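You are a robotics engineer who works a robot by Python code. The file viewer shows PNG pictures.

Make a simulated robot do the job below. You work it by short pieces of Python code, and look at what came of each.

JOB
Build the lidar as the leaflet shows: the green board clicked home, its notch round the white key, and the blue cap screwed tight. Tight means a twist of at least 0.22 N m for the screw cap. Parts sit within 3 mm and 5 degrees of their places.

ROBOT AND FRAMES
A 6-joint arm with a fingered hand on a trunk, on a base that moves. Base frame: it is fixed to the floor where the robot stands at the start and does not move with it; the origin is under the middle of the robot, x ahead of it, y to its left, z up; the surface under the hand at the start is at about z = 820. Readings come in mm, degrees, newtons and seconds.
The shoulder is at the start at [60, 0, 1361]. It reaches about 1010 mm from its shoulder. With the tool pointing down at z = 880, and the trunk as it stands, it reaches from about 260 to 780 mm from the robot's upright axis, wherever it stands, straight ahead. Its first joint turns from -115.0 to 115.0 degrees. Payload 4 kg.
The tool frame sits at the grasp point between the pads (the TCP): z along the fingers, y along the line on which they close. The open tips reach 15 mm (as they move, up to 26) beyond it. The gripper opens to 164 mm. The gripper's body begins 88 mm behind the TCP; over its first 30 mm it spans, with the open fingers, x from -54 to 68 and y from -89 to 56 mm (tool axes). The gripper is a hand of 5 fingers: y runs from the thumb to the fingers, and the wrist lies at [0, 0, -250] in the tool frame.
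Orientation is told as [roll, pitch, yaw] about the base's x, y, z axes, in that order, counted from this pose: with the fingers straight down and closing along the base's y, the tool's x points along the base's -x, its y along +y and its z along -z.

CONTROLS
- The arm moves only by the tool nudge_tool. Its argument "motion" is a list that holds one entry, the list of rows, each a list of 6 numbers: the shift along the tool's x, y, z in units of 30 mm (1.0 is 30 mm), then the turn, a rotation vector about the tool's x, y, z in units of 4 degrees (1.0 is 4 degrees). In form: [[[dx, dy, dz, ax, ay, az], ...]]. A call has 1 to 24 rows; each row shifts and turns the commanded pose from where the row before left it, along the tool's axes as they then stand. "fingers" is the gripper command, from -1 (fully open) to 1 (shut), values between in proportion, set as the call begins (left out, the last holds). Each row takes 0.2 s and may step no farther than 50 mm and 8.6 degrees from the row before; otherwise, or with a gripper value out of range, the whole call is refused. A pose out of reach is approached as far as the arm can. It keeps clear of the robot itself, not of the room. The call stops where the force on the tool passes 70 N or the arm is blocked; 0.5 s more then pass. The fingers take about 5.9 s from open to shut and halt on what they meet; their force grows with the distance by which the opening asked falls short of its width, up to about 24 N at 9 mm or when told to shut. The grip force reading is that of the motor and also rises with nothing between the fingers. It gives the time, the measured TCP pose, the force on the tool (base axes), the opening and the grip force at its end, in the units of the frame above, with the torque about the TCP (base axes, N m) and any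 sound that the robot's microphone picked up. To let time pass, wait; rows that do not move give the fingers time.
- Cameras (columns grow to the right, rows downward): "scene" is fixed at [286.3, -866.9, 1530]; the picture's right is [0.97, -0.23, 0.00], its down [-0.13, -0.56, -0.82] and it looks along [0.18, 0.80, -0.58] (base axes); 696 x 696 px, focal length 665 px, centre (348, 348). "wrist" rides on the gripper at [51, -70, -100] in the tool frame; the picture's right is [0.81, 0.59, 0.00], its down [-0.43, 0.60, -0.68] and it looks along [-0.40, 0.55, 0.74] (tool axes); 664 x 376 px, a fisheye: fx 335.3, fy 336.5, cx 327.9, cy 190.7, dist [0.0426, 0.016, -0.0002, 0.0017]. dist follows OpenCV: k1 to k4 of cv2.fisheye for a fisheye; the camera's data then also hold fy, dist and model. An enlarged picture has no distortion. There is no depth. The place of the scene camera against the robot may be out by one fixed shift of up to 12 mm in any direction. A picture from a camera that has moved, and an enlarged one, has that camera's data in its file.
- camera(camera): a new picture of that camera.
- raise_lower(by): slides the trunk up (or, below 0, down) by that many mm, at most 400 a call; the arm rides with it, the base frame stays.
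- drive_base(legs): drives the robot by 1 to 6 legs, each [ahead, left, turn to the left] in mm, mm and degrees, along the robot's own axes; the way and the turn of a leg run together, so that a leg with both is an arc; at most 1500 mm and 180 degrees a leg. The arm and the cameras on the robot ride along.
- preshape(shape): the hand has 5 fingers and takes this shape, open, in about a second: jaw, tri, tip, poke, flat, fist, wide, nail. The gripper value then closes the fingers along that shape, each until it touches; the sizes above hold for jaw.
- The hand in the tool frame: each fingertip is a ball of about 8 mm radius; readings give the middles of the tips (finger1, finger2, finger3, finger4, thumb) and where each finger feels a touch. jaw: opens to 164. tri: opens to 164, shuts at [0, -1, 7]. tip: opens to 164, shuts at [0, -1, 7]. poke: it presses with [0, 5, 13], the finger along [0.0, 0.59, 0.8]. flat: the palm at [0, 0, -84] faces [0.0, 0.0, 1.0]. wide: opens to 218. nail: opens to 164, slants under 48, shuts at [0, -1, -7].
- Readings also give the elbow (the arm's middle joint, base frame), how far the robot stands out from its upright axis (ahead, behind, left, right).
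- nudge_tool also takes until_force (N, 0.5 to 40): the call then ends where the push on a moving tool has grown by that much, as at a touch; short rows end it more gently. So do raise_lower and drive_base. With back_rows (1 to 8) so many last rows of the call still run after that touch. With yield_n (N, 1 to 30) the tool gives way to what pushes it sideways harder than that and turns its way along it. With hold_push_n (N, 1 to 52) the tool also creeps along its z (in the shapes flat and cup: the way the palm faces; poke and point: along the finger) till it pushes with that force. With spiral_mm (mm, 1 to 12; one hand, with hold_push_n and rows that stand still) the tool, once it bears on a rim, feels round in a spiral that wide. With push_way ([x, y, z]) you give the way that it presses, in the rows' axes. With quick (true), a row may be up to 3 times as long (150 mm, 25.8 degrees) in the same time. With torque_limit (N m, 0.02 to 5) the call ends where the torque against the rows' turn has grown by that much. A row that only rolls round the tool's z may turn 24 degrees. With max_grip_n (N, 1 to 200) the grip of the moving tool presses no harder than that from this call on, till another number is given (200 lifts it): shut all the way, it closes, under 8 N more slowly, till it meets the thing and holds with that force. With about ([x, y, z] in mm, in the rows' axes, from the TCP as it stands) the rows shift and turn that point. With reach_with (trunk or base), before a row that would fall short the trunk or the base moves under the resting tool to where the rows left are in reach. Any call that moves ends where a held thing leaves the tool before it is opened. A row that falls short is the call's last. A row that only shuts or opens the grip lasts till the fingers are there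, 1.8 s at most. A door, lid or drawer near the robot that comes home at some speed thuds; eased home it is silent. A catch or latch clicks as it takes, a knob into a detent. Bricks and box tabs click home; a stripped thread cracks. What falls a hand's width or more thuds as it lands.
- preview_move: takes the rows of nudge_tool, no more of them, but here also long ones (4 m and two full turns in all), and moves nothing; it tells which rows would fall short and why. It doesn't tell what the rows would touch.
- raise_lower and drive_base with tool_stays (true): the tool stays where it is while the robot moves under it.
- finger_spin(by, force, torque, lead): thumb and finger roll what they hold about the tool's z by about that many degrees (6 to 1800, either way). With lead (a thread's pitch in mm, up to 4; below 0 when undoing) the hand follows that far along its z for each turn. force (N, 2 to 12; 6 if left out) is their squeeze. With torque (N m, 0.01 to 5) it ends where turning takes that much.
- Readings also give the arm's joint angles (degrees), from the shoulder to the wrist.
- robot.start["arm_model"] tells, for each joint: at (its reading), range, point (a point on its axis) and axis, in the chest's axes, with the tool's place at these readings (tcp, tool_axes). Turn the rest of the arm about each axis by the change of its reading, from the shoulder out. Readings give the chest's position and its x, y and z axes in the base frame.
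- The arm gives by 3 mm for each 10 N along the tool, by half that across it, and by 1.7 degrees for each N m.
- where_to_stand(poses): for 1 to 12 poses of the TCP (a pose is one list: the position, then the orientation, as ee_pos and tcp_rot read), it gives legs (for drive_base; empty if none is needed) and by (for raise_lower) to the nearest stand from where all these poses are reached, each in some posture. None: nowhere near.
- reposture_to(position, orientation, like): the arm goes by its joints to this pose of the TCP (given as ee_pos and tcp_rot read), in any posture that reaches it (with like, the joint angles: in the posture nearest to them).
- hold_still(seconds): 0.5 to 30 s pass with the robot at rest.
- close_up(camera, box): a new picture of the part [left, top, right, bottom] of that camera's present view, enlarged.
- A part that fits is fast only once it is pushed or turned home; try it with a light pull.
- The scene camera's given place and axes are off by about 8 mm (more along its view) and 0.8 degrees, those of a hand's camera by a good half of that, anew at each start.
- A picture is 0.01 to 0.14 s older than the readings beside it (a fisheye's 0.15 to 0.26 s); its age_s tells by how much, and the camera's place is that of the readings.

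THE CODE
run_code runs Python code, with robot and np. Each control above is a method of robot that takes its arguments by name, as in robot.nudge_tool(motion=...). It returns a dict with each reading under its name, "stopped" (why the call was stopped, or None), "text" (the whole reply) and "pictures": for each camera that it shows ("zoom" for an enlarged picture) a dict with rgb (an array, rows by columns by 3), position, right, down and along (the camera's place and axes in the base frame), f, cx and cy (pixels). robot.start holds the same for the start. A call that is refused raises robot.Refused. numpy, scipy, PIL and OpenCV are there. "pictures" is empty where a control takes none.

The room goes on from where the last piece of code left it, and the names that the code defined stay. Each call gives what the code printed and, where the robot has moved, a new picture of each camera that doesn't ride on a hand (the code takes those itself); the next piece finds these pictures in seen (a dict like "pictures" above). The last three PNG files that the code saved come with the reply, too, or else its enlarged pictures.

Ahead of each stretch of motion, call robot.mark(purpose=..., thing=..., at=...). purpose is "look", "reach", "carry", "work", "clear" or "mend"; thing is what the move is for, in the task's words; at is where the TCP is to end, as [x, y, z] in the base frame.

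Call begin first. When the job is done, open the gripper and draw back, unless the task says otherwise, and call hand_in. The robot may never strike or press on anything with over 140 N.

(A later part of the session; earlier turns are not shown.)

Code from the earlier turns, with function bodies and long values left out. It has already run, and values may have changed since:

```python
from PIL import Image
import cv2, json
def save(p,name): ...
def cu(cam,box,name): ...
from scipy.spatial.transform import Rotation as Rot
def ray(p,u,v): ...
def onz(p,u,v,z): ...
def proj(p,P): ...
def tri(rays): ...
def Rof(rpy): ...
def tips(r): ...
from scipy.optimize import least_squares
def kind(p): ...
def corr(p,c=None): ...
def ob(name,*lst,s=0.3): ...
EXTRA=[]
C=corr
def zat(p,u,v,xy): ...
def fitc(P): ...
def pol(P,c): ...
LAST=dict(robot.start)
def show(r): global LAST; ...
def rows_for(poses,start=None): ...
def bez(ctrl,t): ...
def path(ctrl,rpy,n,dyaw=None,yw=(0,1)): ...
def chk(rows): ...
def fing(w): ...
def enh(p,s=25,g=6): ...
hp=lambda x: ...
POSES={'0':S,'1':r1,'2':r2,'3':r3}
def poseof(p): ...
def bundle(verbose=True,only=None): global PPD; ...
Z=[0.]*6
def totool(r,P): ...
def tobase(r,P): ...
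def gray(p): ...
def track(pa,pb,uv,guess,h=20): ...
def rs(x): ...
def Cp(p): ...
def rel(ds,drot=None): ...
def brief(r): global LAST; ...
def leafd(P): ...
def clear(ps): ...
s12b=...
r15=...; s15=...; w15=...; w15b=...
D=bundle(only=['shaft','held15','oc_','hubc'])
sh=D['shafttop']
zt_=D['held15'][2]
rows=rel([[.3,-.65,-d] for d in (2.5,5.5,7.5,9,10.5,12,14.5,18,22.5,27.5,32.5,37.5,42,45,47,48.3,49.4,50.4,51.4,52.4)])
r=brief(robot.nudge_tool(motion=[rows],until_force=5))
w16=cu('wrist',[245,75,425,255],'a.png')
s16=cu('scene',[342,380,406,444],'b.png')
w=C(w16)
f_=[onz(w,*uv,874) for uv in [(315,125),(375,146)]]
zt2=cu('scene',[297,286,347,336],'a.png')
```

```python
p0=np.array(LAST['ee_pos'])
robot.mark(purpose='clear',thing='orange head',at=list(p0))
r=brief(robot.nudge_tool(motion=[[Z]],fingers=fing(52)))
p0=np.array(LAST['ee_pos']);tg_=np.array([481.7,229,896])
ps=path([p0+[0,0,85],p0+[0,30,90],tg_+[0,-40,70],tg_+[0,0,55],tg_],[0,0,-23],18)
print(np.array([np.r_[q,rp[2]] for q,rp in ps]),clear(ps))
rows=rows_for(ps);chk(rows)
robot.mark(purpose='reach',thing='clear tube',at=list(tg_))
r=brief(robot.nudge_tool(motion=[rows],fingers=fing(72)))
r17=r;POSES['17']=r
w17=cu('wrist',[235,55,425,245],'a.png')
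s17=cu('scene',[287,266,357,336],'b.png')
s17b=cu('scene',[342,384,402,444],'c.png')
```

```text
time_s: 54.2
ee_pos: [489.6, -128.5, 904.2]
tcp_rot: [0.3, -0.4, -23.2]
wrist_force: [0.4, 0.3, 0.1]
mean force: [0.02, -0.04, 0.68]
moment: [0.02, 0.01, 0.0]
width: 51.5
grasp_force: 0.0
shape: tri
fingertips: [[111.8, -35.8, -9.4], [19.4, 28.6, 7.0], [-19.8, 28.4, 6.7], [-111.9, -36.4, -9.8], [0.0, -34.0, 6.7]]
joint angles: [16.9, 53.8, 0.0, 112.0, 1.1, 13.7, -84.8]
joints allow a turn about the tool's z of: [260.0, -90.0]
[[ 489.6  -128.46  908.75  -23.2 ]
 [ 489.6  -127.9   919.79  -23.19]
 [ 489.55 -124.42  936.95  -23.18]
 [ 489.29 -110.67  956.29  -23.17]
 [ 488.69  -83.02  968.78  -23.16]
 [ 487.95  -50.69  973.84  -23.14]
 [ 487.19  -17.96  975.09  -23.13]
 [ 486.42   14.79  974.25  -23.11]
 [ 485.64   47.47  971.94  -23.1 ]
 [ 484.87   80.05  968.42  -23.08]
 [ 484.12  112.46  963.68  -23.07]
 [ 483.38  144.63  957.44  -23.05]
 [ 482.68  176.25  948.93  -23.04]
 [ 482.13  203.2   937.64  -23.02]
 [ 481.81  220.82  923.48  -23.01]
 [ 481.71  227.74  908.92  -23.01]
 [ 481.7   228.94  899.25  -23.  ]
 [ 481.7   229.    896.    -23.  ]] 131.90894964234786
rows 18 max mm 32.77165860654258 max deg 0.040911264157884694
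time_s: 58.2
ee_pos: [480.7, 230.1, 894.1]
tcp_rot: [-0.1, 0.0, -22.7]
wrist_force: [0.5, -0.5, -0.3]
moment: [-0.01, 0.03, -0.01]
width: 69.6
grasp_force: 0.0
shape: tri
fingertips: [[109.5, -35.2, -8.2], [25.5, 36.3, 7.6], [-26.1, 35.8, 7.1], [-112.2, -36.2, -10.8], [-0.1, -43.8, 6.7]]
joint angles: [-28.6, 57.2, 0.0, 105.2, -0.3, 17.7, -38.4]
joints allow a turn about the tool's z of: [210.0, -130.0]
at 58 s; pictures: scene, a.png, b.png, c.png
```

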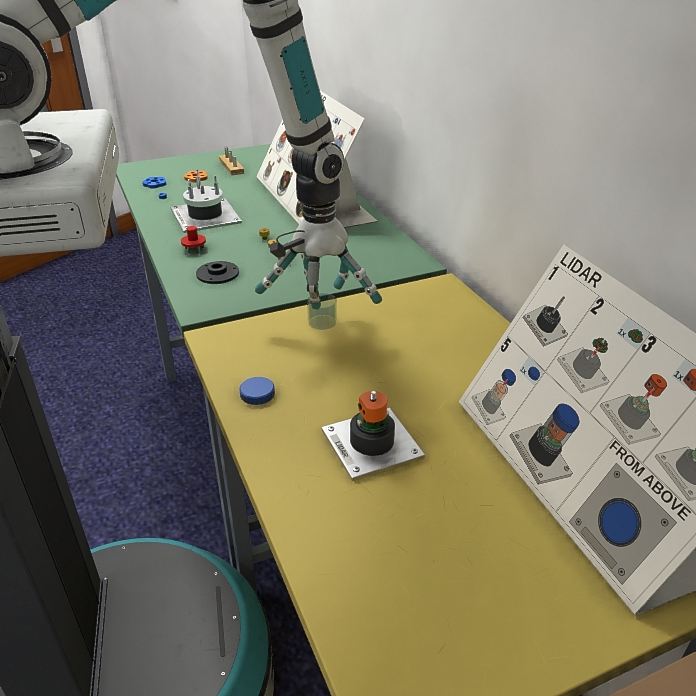

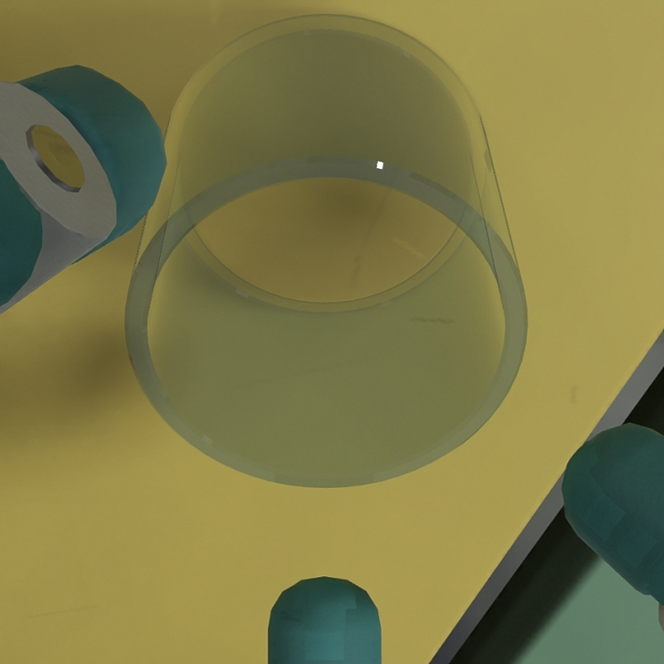

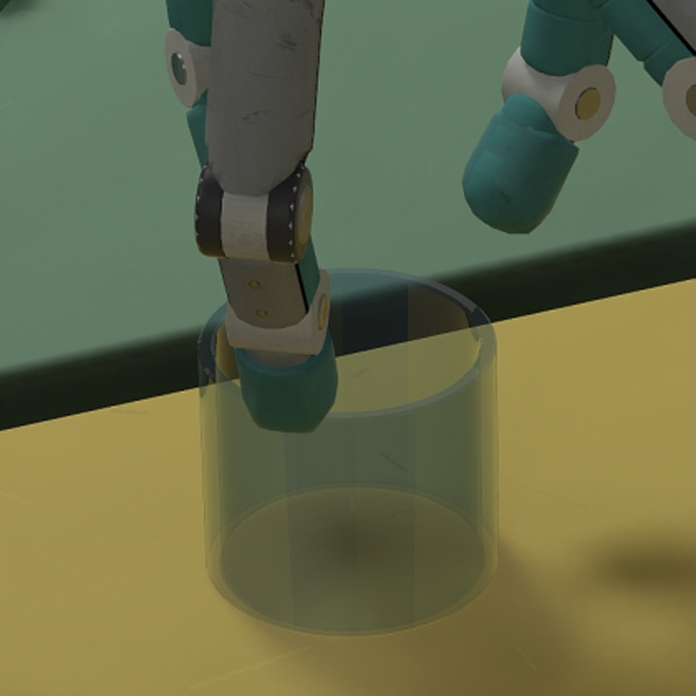

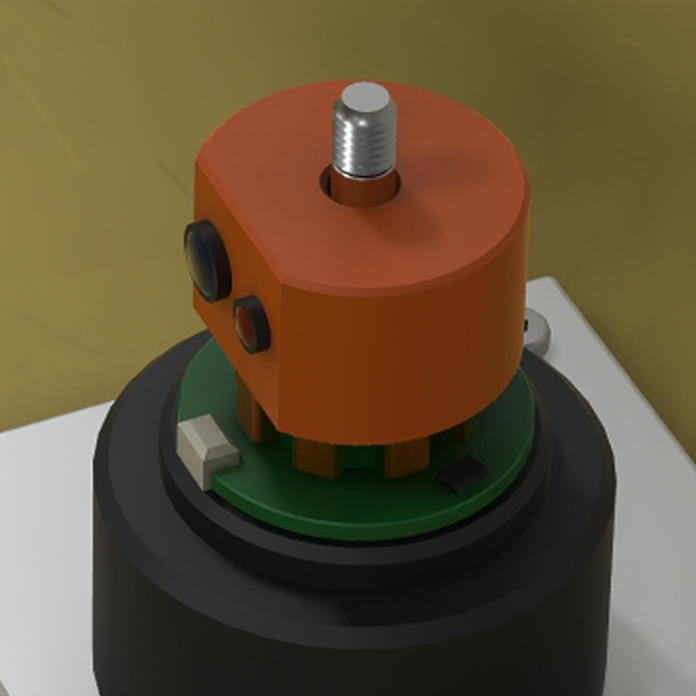

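```python
b=C(s17b)
f_=[onz(b,*uv,907.5) for uv in [(196,159),(283,286)]];print('flat',pol(f_[0],f_[1]),pol((f_[0]+f_[1])/2,sh))
f_=[onz(b,*uv,883) for uv in [(193,305),(279,432)]];print('flat',pol(f_[0],f_[1]),pol((f_[0]+f_[1])/2,sh))
w=C(w17)
TO=[(125,320),(528,320),(326,157),(326,488),(200,196),(465,205),(190,446),(470,441)];TI=[(147,325),(506,325),(326,177),(326,474)]
for z in (870,872,874): print(z,fitc([onz(w,*uv,z) for uv in TO]),fitc([onz(w,*uv,z) for uv in TI])[:2])
for z in (820,822): print(z,fitc([onz(w,*uv,z) for uv in [(326,15),(326,313),(165,160),(488,160)]]))
t=C(zt2)
for z in (870,872,874): print(z,fitc([onz(t,*uv,z) for uv in [(138,203),(557,199),(347,97),(347,307)]]))
for z in (820,822): print(z,fitc([onz(t,*uv,z) for uv in [(149,505),(560,500),(355,397),(355,612)]]))
```

```text
flat [ 27.  100.1] [  16.9 -169.1]
flat [ 26.8 100.4] [  16.7 -171.8]
870 (array([482.94, 229.99]), np.float64(28.696330464926376), array([ 0.01, -0.05,  0.2 , -0.2 , -0.03, -0.23,  0.03,  0.26])) (array([482.64, 229.77]), np.float64(25.66582273872453))
872 (array([481.69, 229.21]), np.float64(28.244361758850278), array([ 0.01, -0.05,  0.2 , -0.19, -0.03, -0.23,  0.03,  0.26])) (array([481.4, 229. ]), np.float64(25.261584687876336))
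874 (array([480.45, 228.44]), np.float64(27.792393052782298), array([ 0.01, -0.04,  0.19, -0.19, -0.03, -0.22,  0.03,  0.25])) (array([480.16, 228.23]), np.float64(24.857346637033547))
820 (array([483.25, 230.58]), np.float64(28.503342299231246), array([ 0.02,  0.01, -0.02, -0.02]))
822 (array([482.35, 230.02]), np.float64(28.18124098185703), array([ 0.02,  0.01, -0.02, -0.01]))
870 (array([482.96, 232.03]), np.float64(28.737774602771164), array([ 0.19,  0.19, -0.19, -0.19]))
872 (array([482.37, 228.68]), np.float64(28.649283809134886), array([ 0.19,  0.19, -0.19, -0.19]))
874 (array([481.78, 225.33]), np.float64(28.56079301550508), array([ 0.19,  0.18, -0.18, -0.19]))
820 (array([483.04, 232.96]), np.float64(28.708116509445887), array([ 0.31,  0.31, -0.32, -0.32]))
822 (array([482.49, 229.85]), np.float64(28.626035722187932), array([ 0.31,  0.31, -0.32, -0.32]))
at 58 s; pictures: none, as the robot has not moved
```

```python
tg_=np.array([481.6,229.6,864])
robot.mark(purpose='reach',thing='clear tube',at=list(tg_))
r=brief(robot.nudge_tool(motion=[rows_for(path([tg_+[0,0,18],tg_],[0,0,-22.7],5))]))
r18=r
w18=cu('wrist',[215,70,445,300],'c.png')
s18=cu('scene',[287,266,357,336],'b.png')
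u,m=track(s17,s18,(440,612),np.zeros(2),h=40);print(u,m)
if m>.8 and np.linalg.norm(u-[440,612])<4:
    r=brief(robot.nudge_tool(motion=[[Z,Z,Z]],fingers=1,max_grip_n=14))
    r19=r
    w19=cu('wrist',[215,70,445,300],'a.png')
    s19=cu('scene',[287,266,357,336],'b.png')
```

```text
time_s: 59.5
ee_pos: [481.4, 229.7, 864.9]
tcp_rot: [-0.1, 0.0, -22.7]
wrist_force: [0.3, 0.0, 0.4]
moment: [-0.01, 0.0, 0.0]
width: 69.6
grasp_force: 0.0
shape: tri
fingertips: [[109.5, -35.2, -8.2], [25.5, 36.3, 7.6], [-26.1, 35.8, 7.1], [-112.2, -36.2, -10.8], [-0.1, -43.8, 6.7]]
joint angles: [-28.5, 61.6, 0.0, 102.4, -0.3, 16.0, -38.5]
joints allow a turn about the tool's z of: [210.0, -130.0]
[439.25 612.05] 0.9383015036582947
time_s: 61.4
ee_pos: [481.4, 229.6, 865.0]
tcp_rot: [-0.1, 0.0, -22.7]
wrist_force: [0.3, 0.7, -0.2]
mean force: [-0.02, 0.02, 0.18]
moment: [0.0, 0.0, 0.01]
width: 52.4
grasp_force: 14.0
shape: tri
fingertips: [[94.6, -30.9, 1.5], [21.4, 27.9, 7.6], [-21.3, 29.2, 6.3], [-97.9, -32.1, 0.3], [0.0, -31.9, 6.1]]
touch: [-, [16.8, 23.2, 7.2], [-18.6, 24.3, 5.2], -, [0.0, -26.9, 6.5]]
joint angles: [-28.5, 61.6, 0.0, 102.4, -0.3, 16.0, -38.5]
joints allow a turn about the tool's z of: [210.0, -130.0]
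at 61 s; pictures: scene, c.png, a.png, b.png
```

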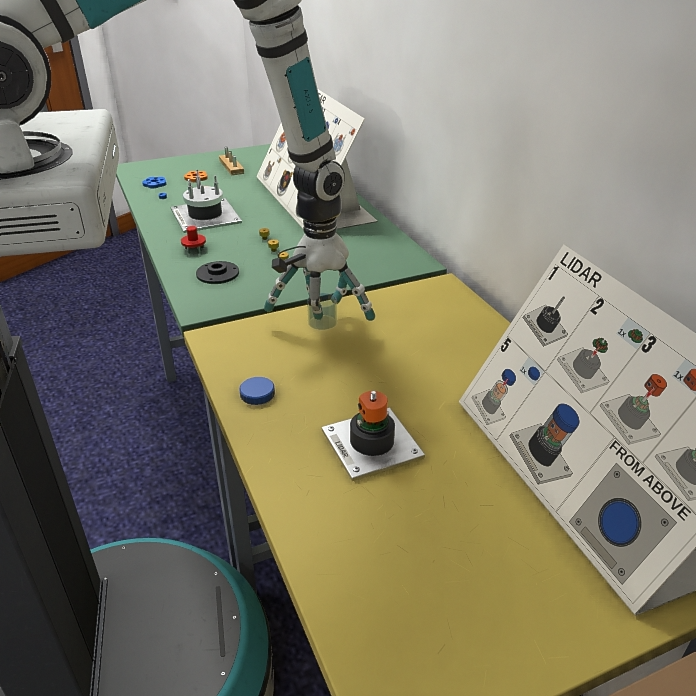

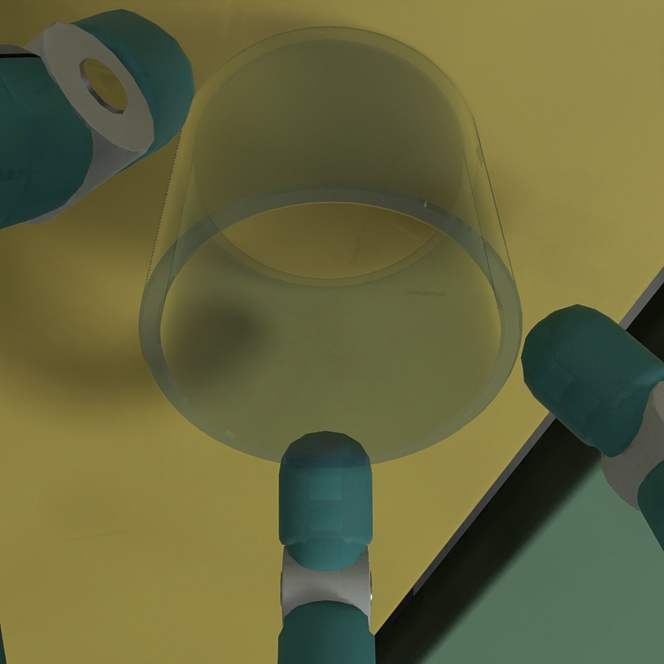

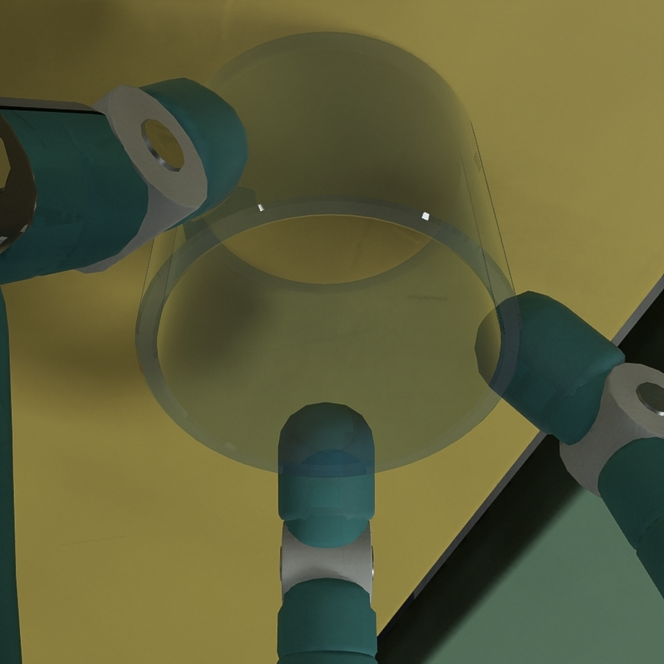

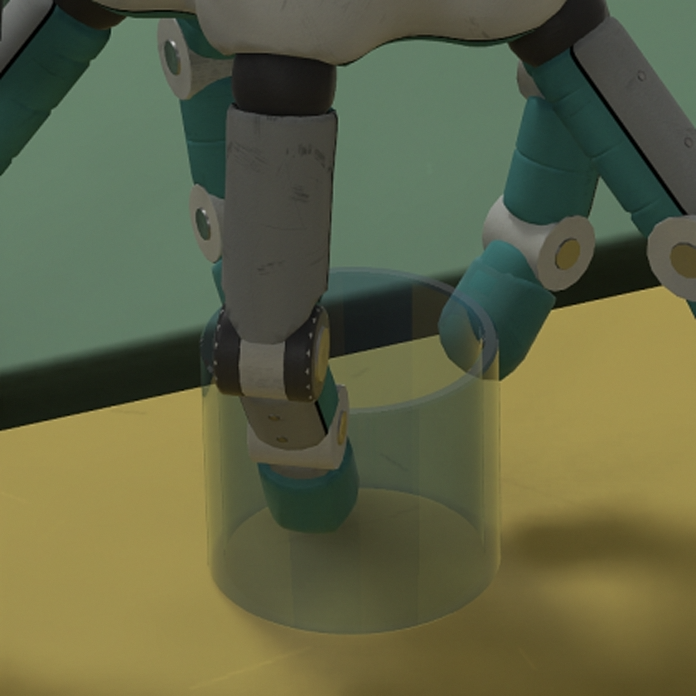

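```python
p0=np.array(LAST['ee_pos']);tg_=np.array([490.0,-129.3,958])
ps=path([p0+[0,0,110],p0+[0,-60,150],tg_+[0,40,60],tg_+[0,0,55],tg_],[0,0,-22.7],20)
print(np.array([np.r_[q,rp[2]] for q,rp in ps])[-8:],clear(ps))
rows=rows_for(ps);chk(rows)
robot.mark(purpose='carry',thing='clear tube',at=[490,-129,905])
r=brief(robot.nudge_tool(motion=[rows]))
r20=r;POSES['20']=r
w20=cu('wrist',[235,0,425,190],'a.png')
w20b=cu('wrist',[215,70,445,300],'c.png')
s20=cu('scene',[334,354,414,434],'b.png')
```

```text
[[ 487.45  -22.33 1006.5   -22.7 ]
 [ 488.27  -53.56 1005.35  -22.7 ]
 [ 489.04  -83.98 1001.36  -22.7 ]
 [ 489.6  -107.89  993.85  -22.7 ]
 [ 489.91 -123.1   981.91  -22.7 ]
 [ 489.99 -128.39  969.11  -22.7 ]
 [ 490.   -129.25  960.79  -22.7 ]
 [ 490.   -129.3   958.    -22.7 ]] 155.21241903310914
rows 20 max mm 31.265784326505795 max deg 0.0068376068376068576
time_s: 66.5
ee_pos: [489.8, -129.9, 956.2]
tcp_rot: [-0.1, 0.0, -22.7]
wrist_force: [0.0, -1.2, -0.3]
moment: [-0.01, 0.0, 0.01]
width: 52.5
grasp_force: 13.8
shape: tri
fingertips: [[90.7, -29.3, 4.7], [21.4, 27.9, 7.6], [-20.1, 29.5, 6.5], [-88.9, -29.3, 5.4], [0.0, -31.9, 6.1]]
touch: [-, [17.6, 23.8, 6.4], [-16.7, 23.8, 6.2], -, [0.6, -26.4, 5.8]]
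joint angles: [16.8, 45.9, 0.0, 115.3, -0.4, 18.7, -83.7]
joints allow a turn about the tool's z of: [250.0, -90.0]
at 66 s; pictures: scene, a.png, c.png, b.png
```

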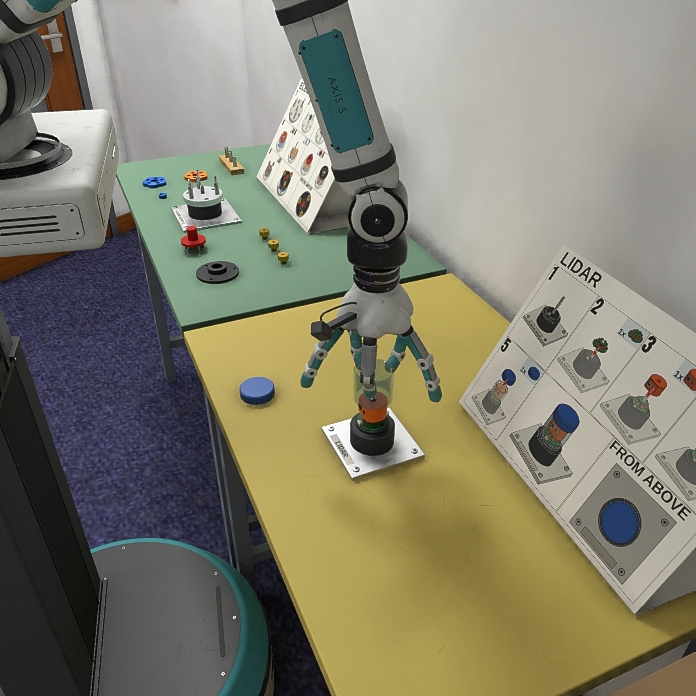

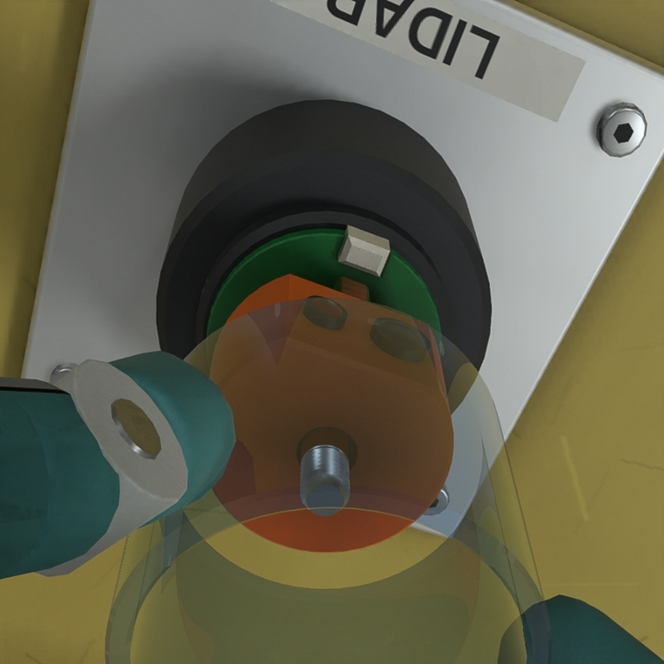

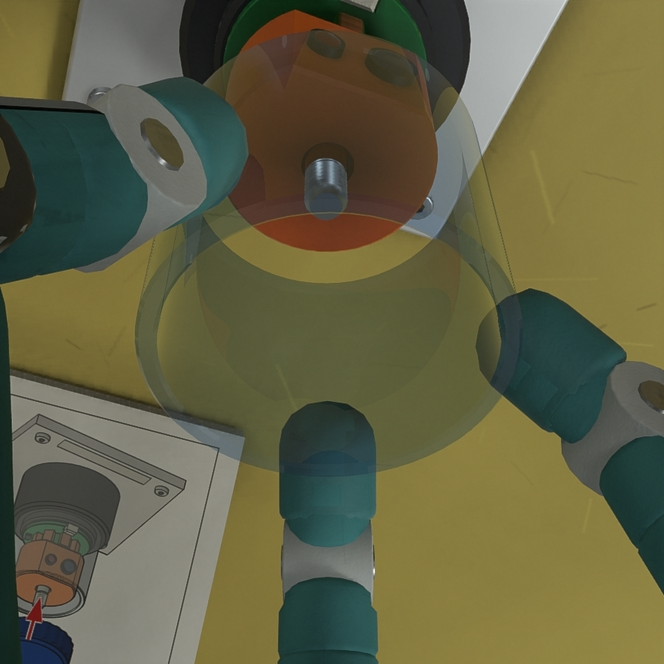

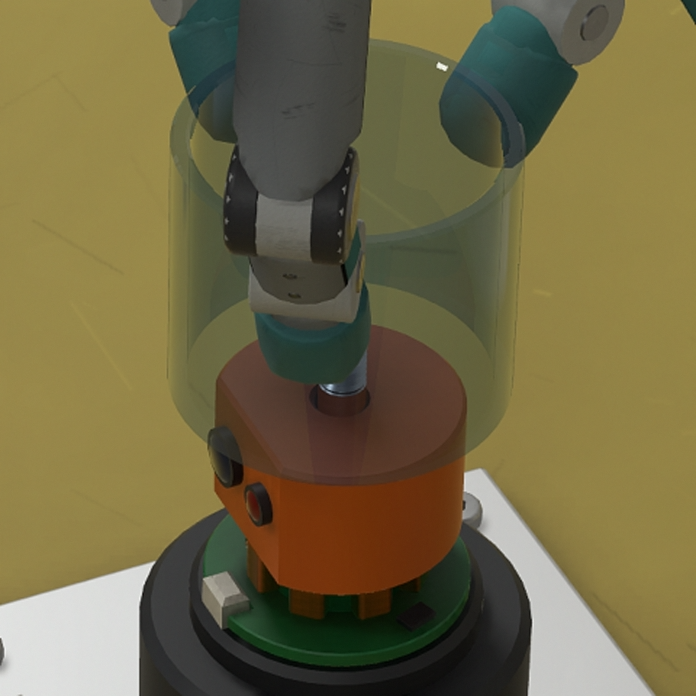

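```python
from scipy.ndimage import map_coordinates, gaussian_filter
ob('scrC',(w20,623.5,133),s=.15);ob('keytop',(w20,364,256.5),s=.12);ob('shafttop',(w20,325,499),s=.15)
D=bundle(verbose=False);sh=D['shafttop'];print(sh,PPD['20'])
def ring(x,r,dz,ang):
    a=np.radians(ang);P=np.c_[r*np.cos(a),r*np.sin(a),np.full(len(a),dz)]
    return Rot.from_rotvec(np.radians([x[3],x[4],0])).apply(P)+x[:3]
def ringdist(p,x,r,dz,uv):
    Q=proj(p,ring(x,r,dz,np.arange(0,360,.5)));out=[]
    for u in uv:
        i=np.argmin(((Q-u)**2).sum(1));t=Q[(i+1)%len(Q)]-Q[i-1];t/=np.linalg.norm(t);d=np.array(u)-Q[i];out.append(t[0]*d[1]-t[1]*d[0])
    return np.array(out)
def snap(p,x,r,dz,uv,h=3.5):
    Q=proj(p,ring(x,r,dz,np.arange(0,360,.5)));im=gaussian_filter(p['rgb'].astype(float),(.8,.8,0));out=[]
    for u in uv:
        u=np.array(u,float);i=np.argmin(((Q-u)**2).sum(1));t=Q[(i+1)%len(Q)]-Q[i-1];t/=np.linalg.norm(t);n=np.array([-t[1],t[0]])
        ss=np.arange(-h,h+.01,.25);G=u+ss[:,None,None]*n+np.arange(-5,6)[None,:,None]*t
        v=np.stack([map_coordinates(im[...,c],[G[...,1],G[...,0]],order=1).mean(1) for c in range(3)],1)
        g=np.linalg.norm(np.gradient(gaussian_filter(v,(2,0)),axis=0),axis=1);out.append(u+n*ss[np.argmax(g)])
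    return out
def overlay(p,items,name):
    im=p['rgb'].copy()
    for x,r,dz in items:
        for u in proj(p,ring(x,r,dz,np.arange(0,360,4.))): cv2.circle(im,(int(u[0]*16),int(u[1]*16)),12,(255,0,0),-1,cv2.LINE_AA,4)
    Image.fromarray(im).save(name)
wa,wb,sa=Cp(w20),Cp(w20b),Cp(s20)
E=[(wb,0,1,[(135,340),(200,436),(260,467),(400,466),(460,435),(521,335),(400,209)]),
   (wb,1,1,[(157,340),(329,213),(400,223),(260,222),(470,270),(180,280),(500,335)]),
   (wa,0,0,[(325,297),(260,309),(205,340),(395,310),(450,343)]),
   (wa,1,0,[(327,588),(270,577),(225,549),(385,578),(425,553)]),
   (sa,0,1,[(169,140),(525,140),(400,42),(200,82),(470,65),(400,241),(480,205)]),
   (sa,1,1,[(189,135),(503,140),(400,229),(460,204),(205,177)]),
   (sa,0,0,[(340,485),(280,479),(400,479),(450,461),(235,462)]),
   (sa,1,0,[(400,289),(460,318),(220,317)])]
def fit(E,x0,fix=False):
    def rs(x): return np.concatenate([ringdist(p,x,x[5+i],x[7]*t,uv) for p,i,t,uv in E]+[(x[5:]-x0[5:])*(30 if fix else 1)])
    s=least_squares(rs,x0,loss='soft_l1',diff_step=None,x_scale=1.0);return s.x,s.fun
x,_=fit(E,np.r_[sh[:2],912,0,0,28.4,25.5,50])
E=[(p,i,t,snap(p,x,x[5+i],x[7]*t,uv,2.5)) for p,i,t,uv in E]
xt,fun=fit(E,x);print(x,'\n',xt,np.std(fun));print('offset',xt[:2]-sh[:2])
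its=[(xt,xt[5+i],xt[7]*t) for i in (0,1) for t in (0,1)]
overlay(wb,its,'a.png');overlay(sa,its,'b.png')
```

```text
[ 491.66 -128.53  922.04] [-0.79  0.34 -0.16 -0.03  0.03  0.03]
[ 491.06 -128.8   913.48    0.15   -0.16   28.37   25.33   49.32] 
 [ 490.98 -128.87  913.61    0.2    -0.14   28.43   25.42   49.18] 1.7061010059654067
offset [-0.68 -0.34]
at 66 s; pictures: a.png, b.png
```

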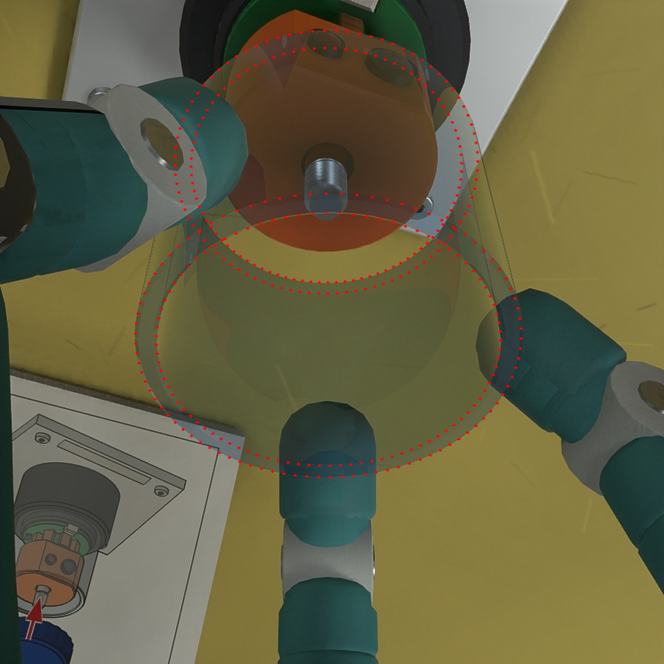

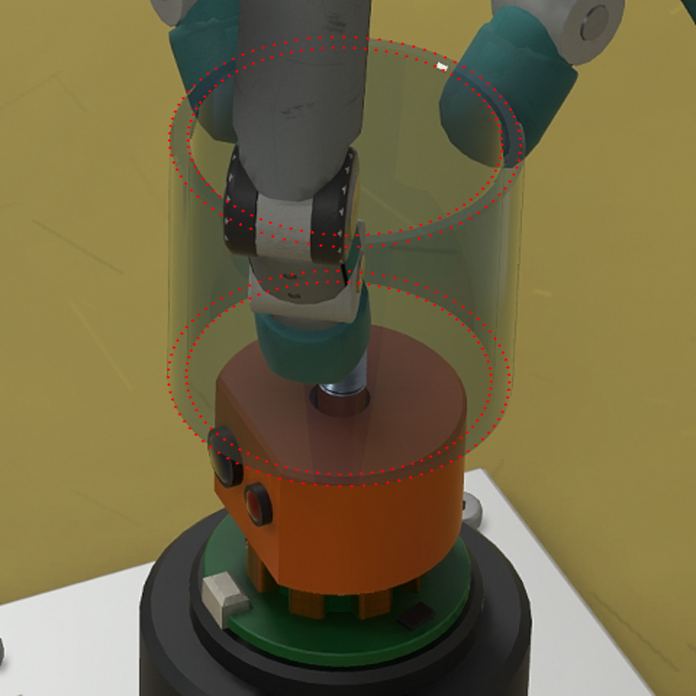

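```python
rows=rel([[.6,.3,-d] for d in (3,7.5,12.5,17.5,22.5,27.5,32.5,37,41,43.5,45,46.3,47.6,49,50.2,51.3,52.3,53.3,54.3,55.3)])
r=brief(robot.nudge_tool(motion=[rows],until_force=6))
r21=r;POSES['21']=r
w21=cu('wrist',[215,60,445,290],'a.png')
s21=cu('scene',[334,378,414,458],'b.png')
```

```text
time_s: 70.9
ee_pos: [490.8, -129.5, 905.4]
tcp_rot: [0.0, 0.1, -22.9]
wrist_force: [0.3, -0.5, 1.4]
moment: [-0.11, 0.04, -0.02]
width: 52.5
grasp_force: 13.7
shape: tri
fingertips: [[90.7, -29.3, 4.7], [19.5, 28.1, 6.2], [-21.0, 28.8, 5.4], [-88.9, -29.3, 5.4], [0.2, -33.6, 7.0]]
touch: [-, [17.1, 22.2, 6.0], [-18.2, 23.0, 5.8], -, [-0.3, -28.3, 7.5]]
joint angles: [16.8, 53.7, 0.0, 111.6, 0.5, 14.7, -84.6]
joints allow a turn about the tool's z of: [260.0, -90.0]
stopped in row 20: the force on the tool changed by as much as was asked; the commanded pose now lies on the row's line, as far along as the tool got
at 71 s; pictures: scene, a.png, b.png
```

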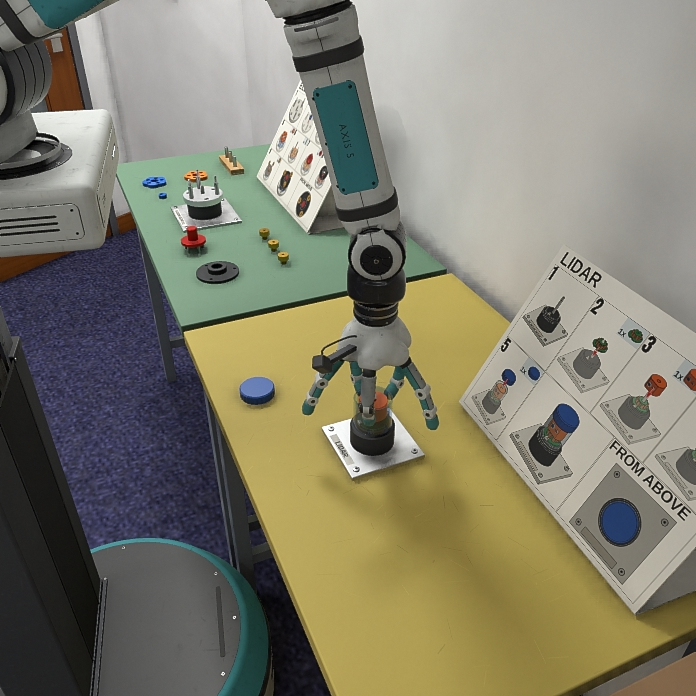

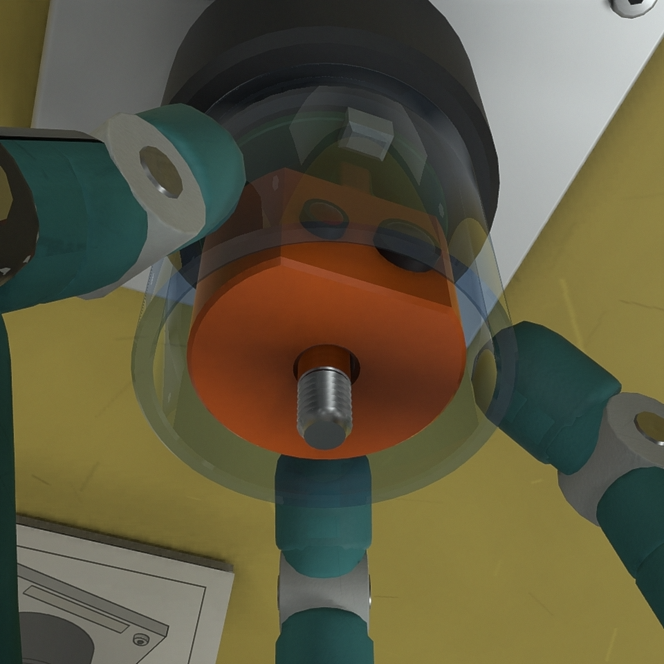

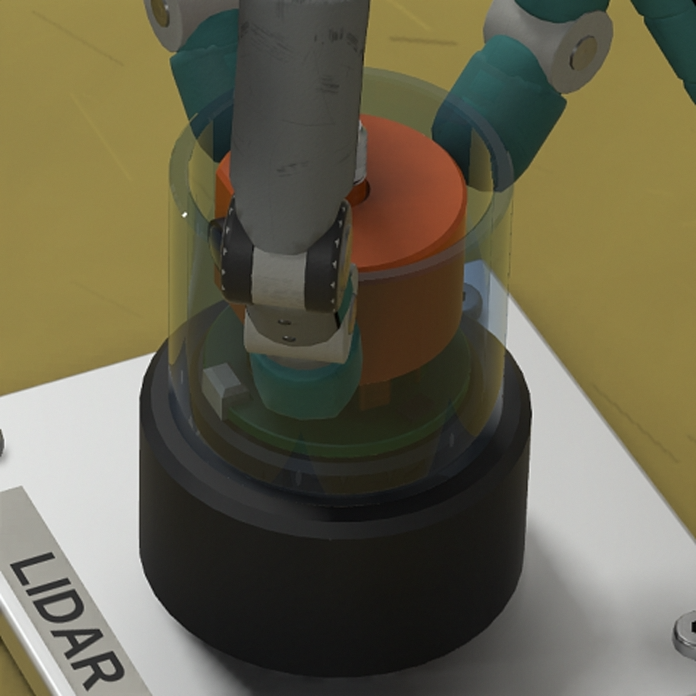

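```python
sa=C(s21)
for z in (911,912,913): print(z,fitc([onz(sa,*uv,z) for uv in [(169,175),(516,172),(380,69),(380,279),(470,241),(200,111)]])[:2])
x=np.r_[sh[:2],862.3,0,0];overlay(sa,[(x,28.43,0),(x,28.43,49.3),(x,32.1,0)],'a.png')
zc=cu('scene',[232,365,282,415],'b.png');c_=C(zc)
for z in (836,837,838): print('cap top',z,fitc([onz(c_,*uv,z) for uv in [(118,320),(573,285),(370,162),(330,442),(200,205),(500,392)]])[:2])
for z in (820,821,822): print('cap bottom',z,fitc([onz(c_,*uv,z) for uv in [(116,450),(170,518),(335,557),(500,516),(580,450),(598,400)]])[:2])
```

```text
911 (array([ 492.13, -126.67]), np.float64(28.60191262049851))
912 (array([ 491.8 , -127.87]), np.float64(28.55490254928522))
913 (array([ 491.47, -129.07]), np.float64(28.50789247806764))
cap top 836 (array([334.11,  33.92]), np.float64(27.21014519267946))
cap top 837 (array([334.05,  32.62]), np.float64(27.17033057355475))
cap top 838 (array([333.99,  31.31]), np.float64(27.130515954428834))
cap bottom 820 (array([334.08,  34.09]), np.float64(29.34681598349664))
cap bottom 821 (array([334.02,  32.82]), np.float64(29.30485725235134))
cap bottom 822 (array([333.96,  31.54]), np.float64(29.26289852120894))
at 71 s; pictures: a.png, b.png
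```

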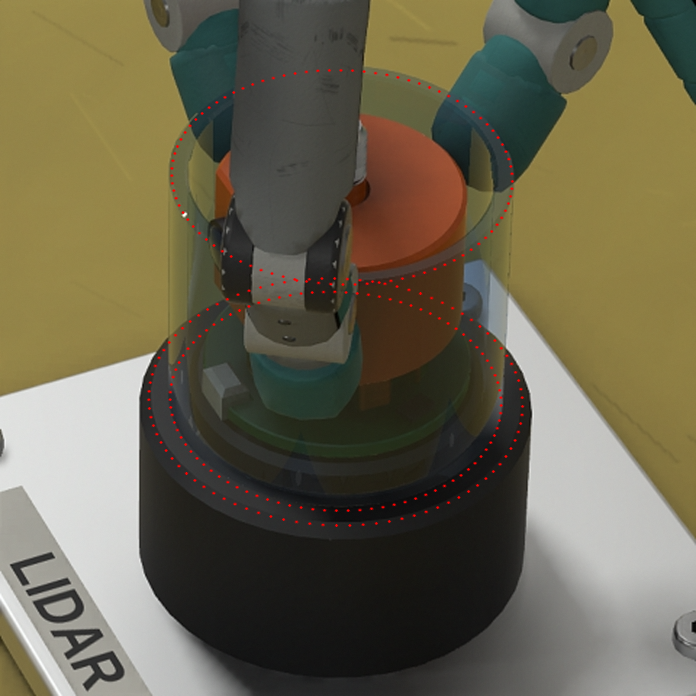

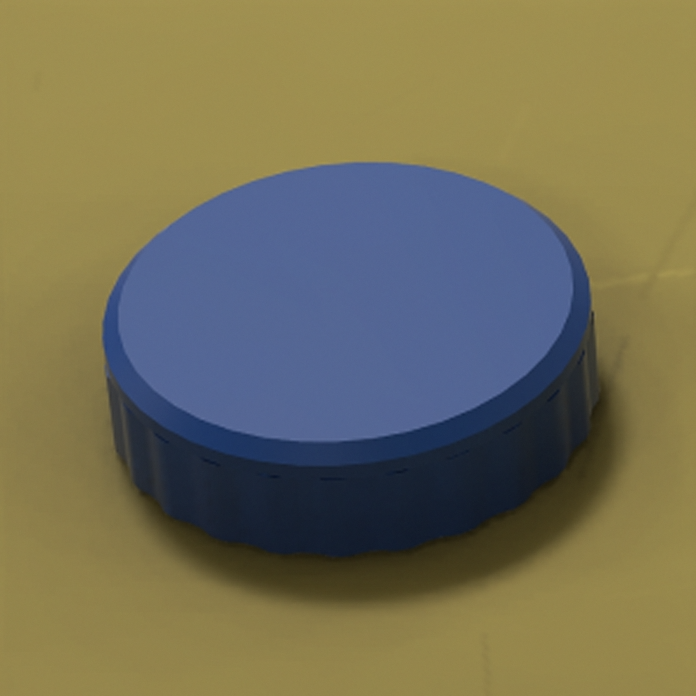

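```python
p0=np.array(LAST['ee_pos']);tg_=np.array([334,32.8,862])
ctrl=lambda p0:[p0+[0,0,80],p0+[-5,5,85],tg_+[20,-20,110],tg_+[0,0,60],tg_]
ps=path(ctrl(p0),[0,0,58],18,yw=(.1,.95))
print(np.array([np.r_[q,rp[2]] for q,rp in ps])[:8],clear(ps));chk(rows_for(ps))
pv=robot.preview_move(motion=[rows_for(ps+[(tg_-[0,0,26],[0,0,58])])])['text'];print(pv)
if 'every row is in reach' in pv and np.abs(np.array(rows_for(ps))[:,5]).max()*4<8.5:
    robot.mark(purpose='clear',thing='clear tube',at=list(p0))
    r=brief(robot.nudge_tool(motion=[[Z]],fingers=fing(73)))
    robot.mark(purpose='reach',thing='blue cap',at=list(tg_))
    ps=path(ctrl(np.array(LAST['ee_pos'])),[0,0,58],18,yw=(.1,.95))
    r=brief(robot.nudge_tool(motion=[rows_for(ps)]))
    r22=r;POSES['22']=r
    w22=cu('wrist',[235,55,425,245],'a.png')
    s22=cu('scene',[217,340,297,420],'b.png')
    s22b=cu('scene',[338,378,408,448],'c.png')
```

```text
[[ 490.8  -129.5   908.85  -22.9 ]
 [ 490.71 -129.41  917.22  -22.9 ]
 [ 490.13 -128.82  930.49  -22.9 ]
 [ 487.1  -125.68  948.11  -19.79]
 [ 476.27 -114.45  964.6   -13.04]
 [ 459.76  -97.32  971.15   -5.81]
 [ 442.56  -79.47  971.58    1.42]
 [ 425.46  -61.72  968.78    8.66]] 130.16566932279196
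rows 18 max mm 24.814606499883002 max deg 7.232958047998519
every row is in reach
fingertips at the last pose, as now bent (base frame): [[311.0, -59.0, 830.0], [299.0, 31.0, 829.0], [321.0, 66.0, 829.0], [405.0, 93.0, 831.0], [361.0, 16.0, 828.0]]
time_s: 72.6
ee_pos: [490.2, -129.3, 905.4]
tcp_rot: [0.1, 0.1, -22.9]
wrist_force: [0.5, -0.1, 0.5]
mean force: [-0.03, 0.03, 1.05]
moment: [0.03, 0.02, 0.0]
width: 74.0
grasp_force: 0.0
shape: tri
fingertips: [[109.4, -36.8, -8.0], [26.8, 35.4, 5.5], [-27.9, 36.1, 6.8], [-110.4, -35.8, -9.3], [-0.6, -44.7, 6.2]]
joint angles: [16.9, 53.8, 0.0, 111.6, 1.2, 14.6, -85.3]
joints allow a turn about the tool's z of: [260.0, -90.0]
time_s: 76.7
ee_pos: [334.1, 33.3, 860.8]
tcp_rot: [-0.2, -0.2, 58.1]
wrist_force: [0.5, -0.6, 0.3]
moment: [0.03, -0.01, -0.01]
width: 74.0
grasp_force: 0.0
shape: tri
fingertips: [[112.1, -36.3, -9.9], [26.8, 35.4, 5.5], [-25.8, 35.4, 7.0], [-109.7, -36.1, -8.0], [-0.6, -44.7, 6.2]]
joint angles: [-6.8, 57.9, 0.0, 134.1, -0.5, -12.3, -140.8]
joints allow a turn about the tool's z of: [310.0, -30.0]
at 77 s; pictures: scene, a.png, b.png, c.png
```

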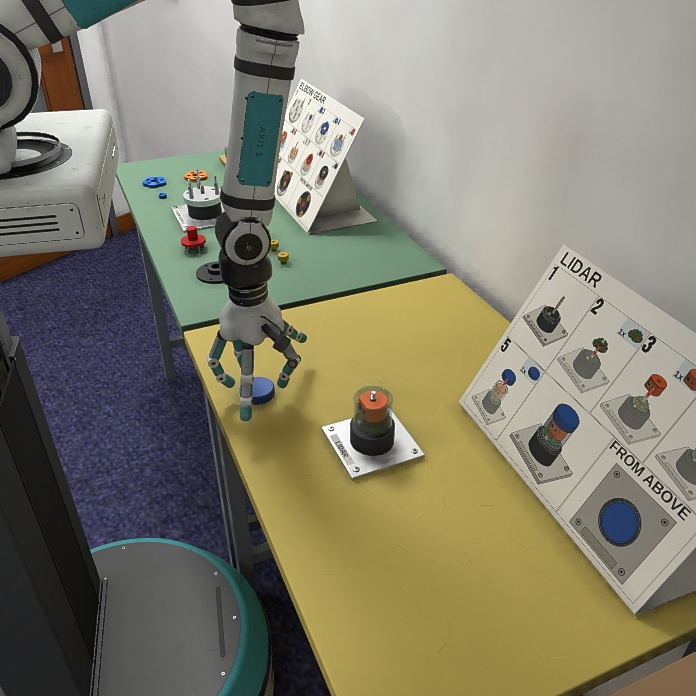

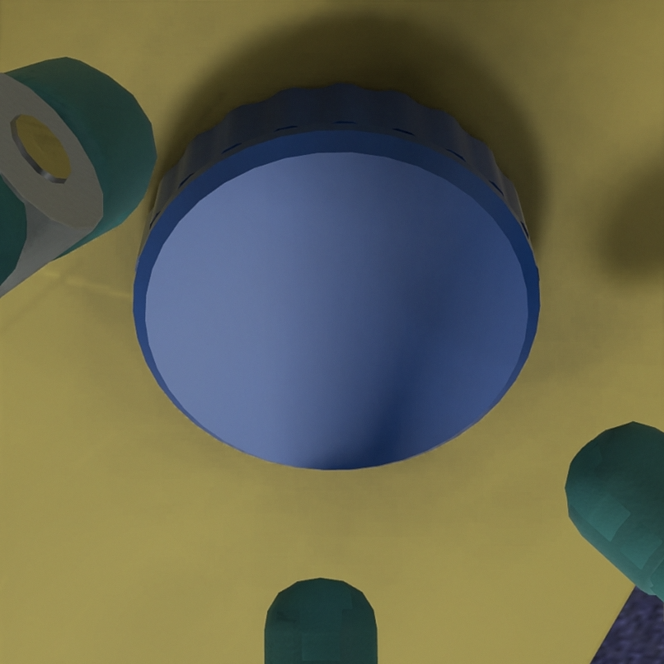

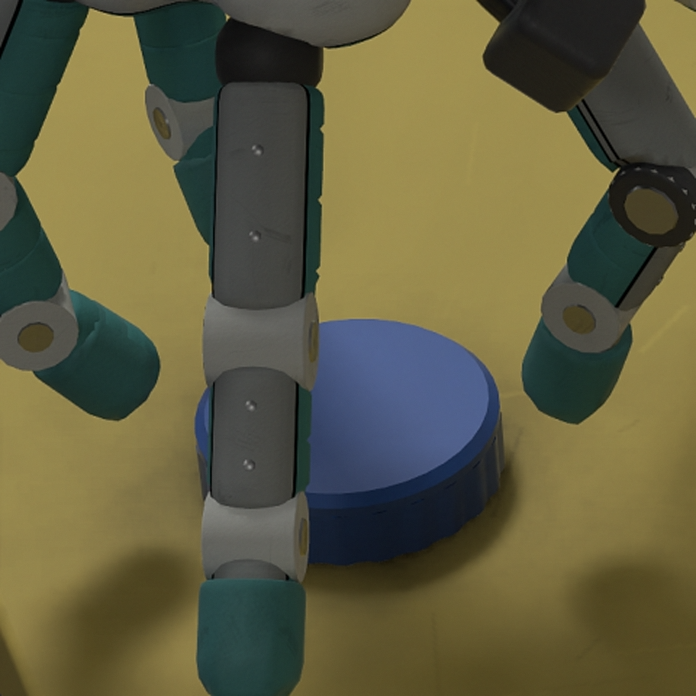

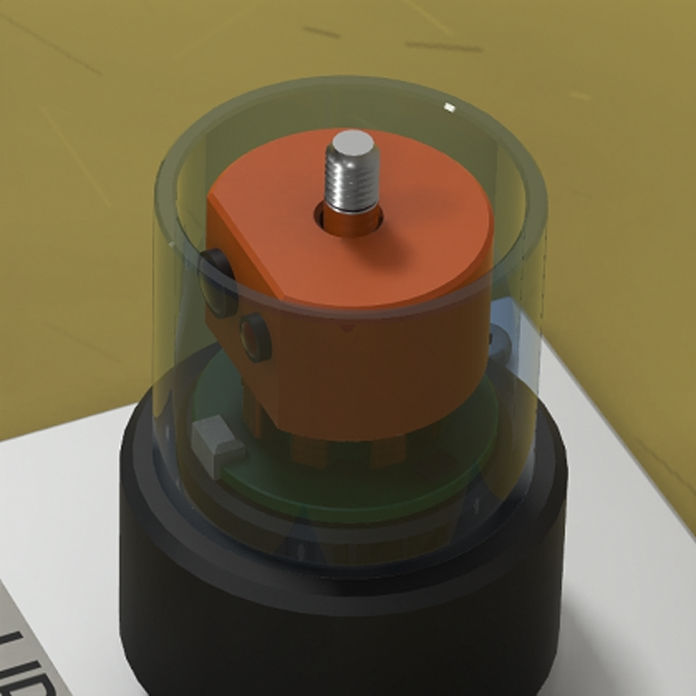

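```python
w=C(w22);pts=[(146,310),(527,310),(337,152),(337,469),(220,186),(455,187),(210,428),(465,428)]
x=np.r_[334,32.8,837,0,0];pts=snap(w,x,27.15,0,pts,3)
for z in (835,836,837,838,839): print(z,fitc([onz(w,*uv,z) for uv in pts]))
pc=snap(c_,x,27.15,0,[(118,320),(573,285),(370,162),(330,442),(200,205),(500,392),(180,408),(500,192)],3)
for z in (836,837,838): print(z,fitc([onz(c_,*uv,z) for uv in pc]))
T=tips(r22);print(proj(C(s22),T))
```

```text
835 (array([331.19,  32.86]), np.float64(27.24871765099366), array([ 0.02, -0.19,  0.06, -0.08,  0.11, -0.1 , -0.13,  0.3 ]))
836 (array([331.48,  32.21]), np.float64(27.035791842246162), array([ 0.02, -0.19,  0.06, -0.08,  0.11, -0.1 , -0.13,  0.3 ]))
837 (array([331.77,  31.55]), np.float64(26.82286603349883), array([ 0.02, -0.19,  0.06, -0.08,  0.11, -0.1 , -0.13,  0.3 ]))
838 (array([332.05,  30.9 ]), np.float64(26.609940224750854), array([ 0.02, -0.18,  0.06, -0.07,  0.11, -0.1 , -0.12,  0.3 ]))
839 (array([332.34,  30.24]), np.float64(26.39701441600387), array([ 0.01, -0.18,  0.06, -0.07,  0.11, -0.1 , -0.12,  0.3 ]))
836 (array([334.1 ,  33.97]), np.float64(27.219814734060705), array([-0.1 , -0.07,  0.08,  0.08,  0.05,  0.03, -0.03, -0.06]))
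837 (array([334.03,  32.67]), np.float64(27.179985966202903), array([-0.1 , -0.07,  0.08,  0.08,  0.05,  0.03, -0.03, -0.06]))
838 (array([333.97,  31.37]), np.float64(27.140157198344294), array([-0.1 , -0.07,  0.08,  0.08,  0.05,  0.03, -0.03, -0.06]))
[[236.8  669.51]
 [106.46 370.29]
 [233.74 220.8 ]
 [734.04  -2.86]
 [555.89 374.17]]
at 77 s; pictures: none, as the robot has not moved
```

```python
tg_=np.array([332.0,32.4,837.3])
robot.mark(purpose='reach',thing='blue cap',at=list(tg_))
r=brief(robot.nudge_tool(motion=[rows_for(path([tg_+[0,0,14],tg_],[0,0,58],7))],until_force=3))
r23=r
w23=cu('wrist',[225,60,435,270],'c.png')
s23=cu('scene',[217,340,297,420],'b.png')
u,m=track(s22,s23,(400,490),np.zeros(2),h=40);print(u,m)
if m>.8 and np.linalg.norm(u-[400,490])<4:
    r=brief(robot.nudge_tool(motion=[[Z,Z,Z]],fingers=1,max_grip_n=22))
    r24=r
    w24=cu('wrist',[225,60,435,270],'a.png')
    s24=cu('scene',[217,340,297,420],'b.png')
```

```text
time_s: 78.4
ee_pos: [332.5, 32.4, 838.2]
tcp_rot: [-0.1, -0.2, 58.0]
wrist_force: [-0.3, 0.0, -0.5]
moment: [0.01, -0.03, -0.02]
width: 74.0
grasp_force: 0.1
shape: tri
fingertips: [[112.1, -36.3, -9.9], [26.8, 35.4, 5.5], [-25.8, 35.4, 7.0], [-109.7, -36.1, -8.0], [-0.6, -44.7, 6.2]]
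joint angles: [-6.7, 62.3, 0.0, 131.5, -0.3, -14.0, -141.1]
joints allow a turn about the tool's z of: [310.0, -30.0]
[399.85 489.95] 0.9952062964439392
time_s: 80.5
ee_pos: [332.4, 32.3, 838.2]
tcp_rot: [-0.1, -0.2, 58.0]
wrist_force: [0.3, -0.1, -0.8]
mean force: [-0.08, -0.02, -0.03]
moment: [0.02, 0.03, 0.01]
width: 57.0
grasp_force: 21.7
shape: tri
fingertips: [[98.7, -31.8, 0.6], [19.5, 26.9, 4.7], [-19.1, 26.7, 6.0], [-96.5, -31.8, 1.5], [0.5, -34.9, 5.1]]
touch: [-, [17.7, 22.6, 4.3], [-16.7, 23.3, 5.0], -, [-0.3, -29.9, 3.7]]
joint angles: [-6.7, 62.3, 0.0, 131.5, -0.3, -14.0, -141.1]
joints allow a turn about the tool's z of: [310.0, -30.0]
at 81 s; pictures: scene, c.png, a.png, b.png
```

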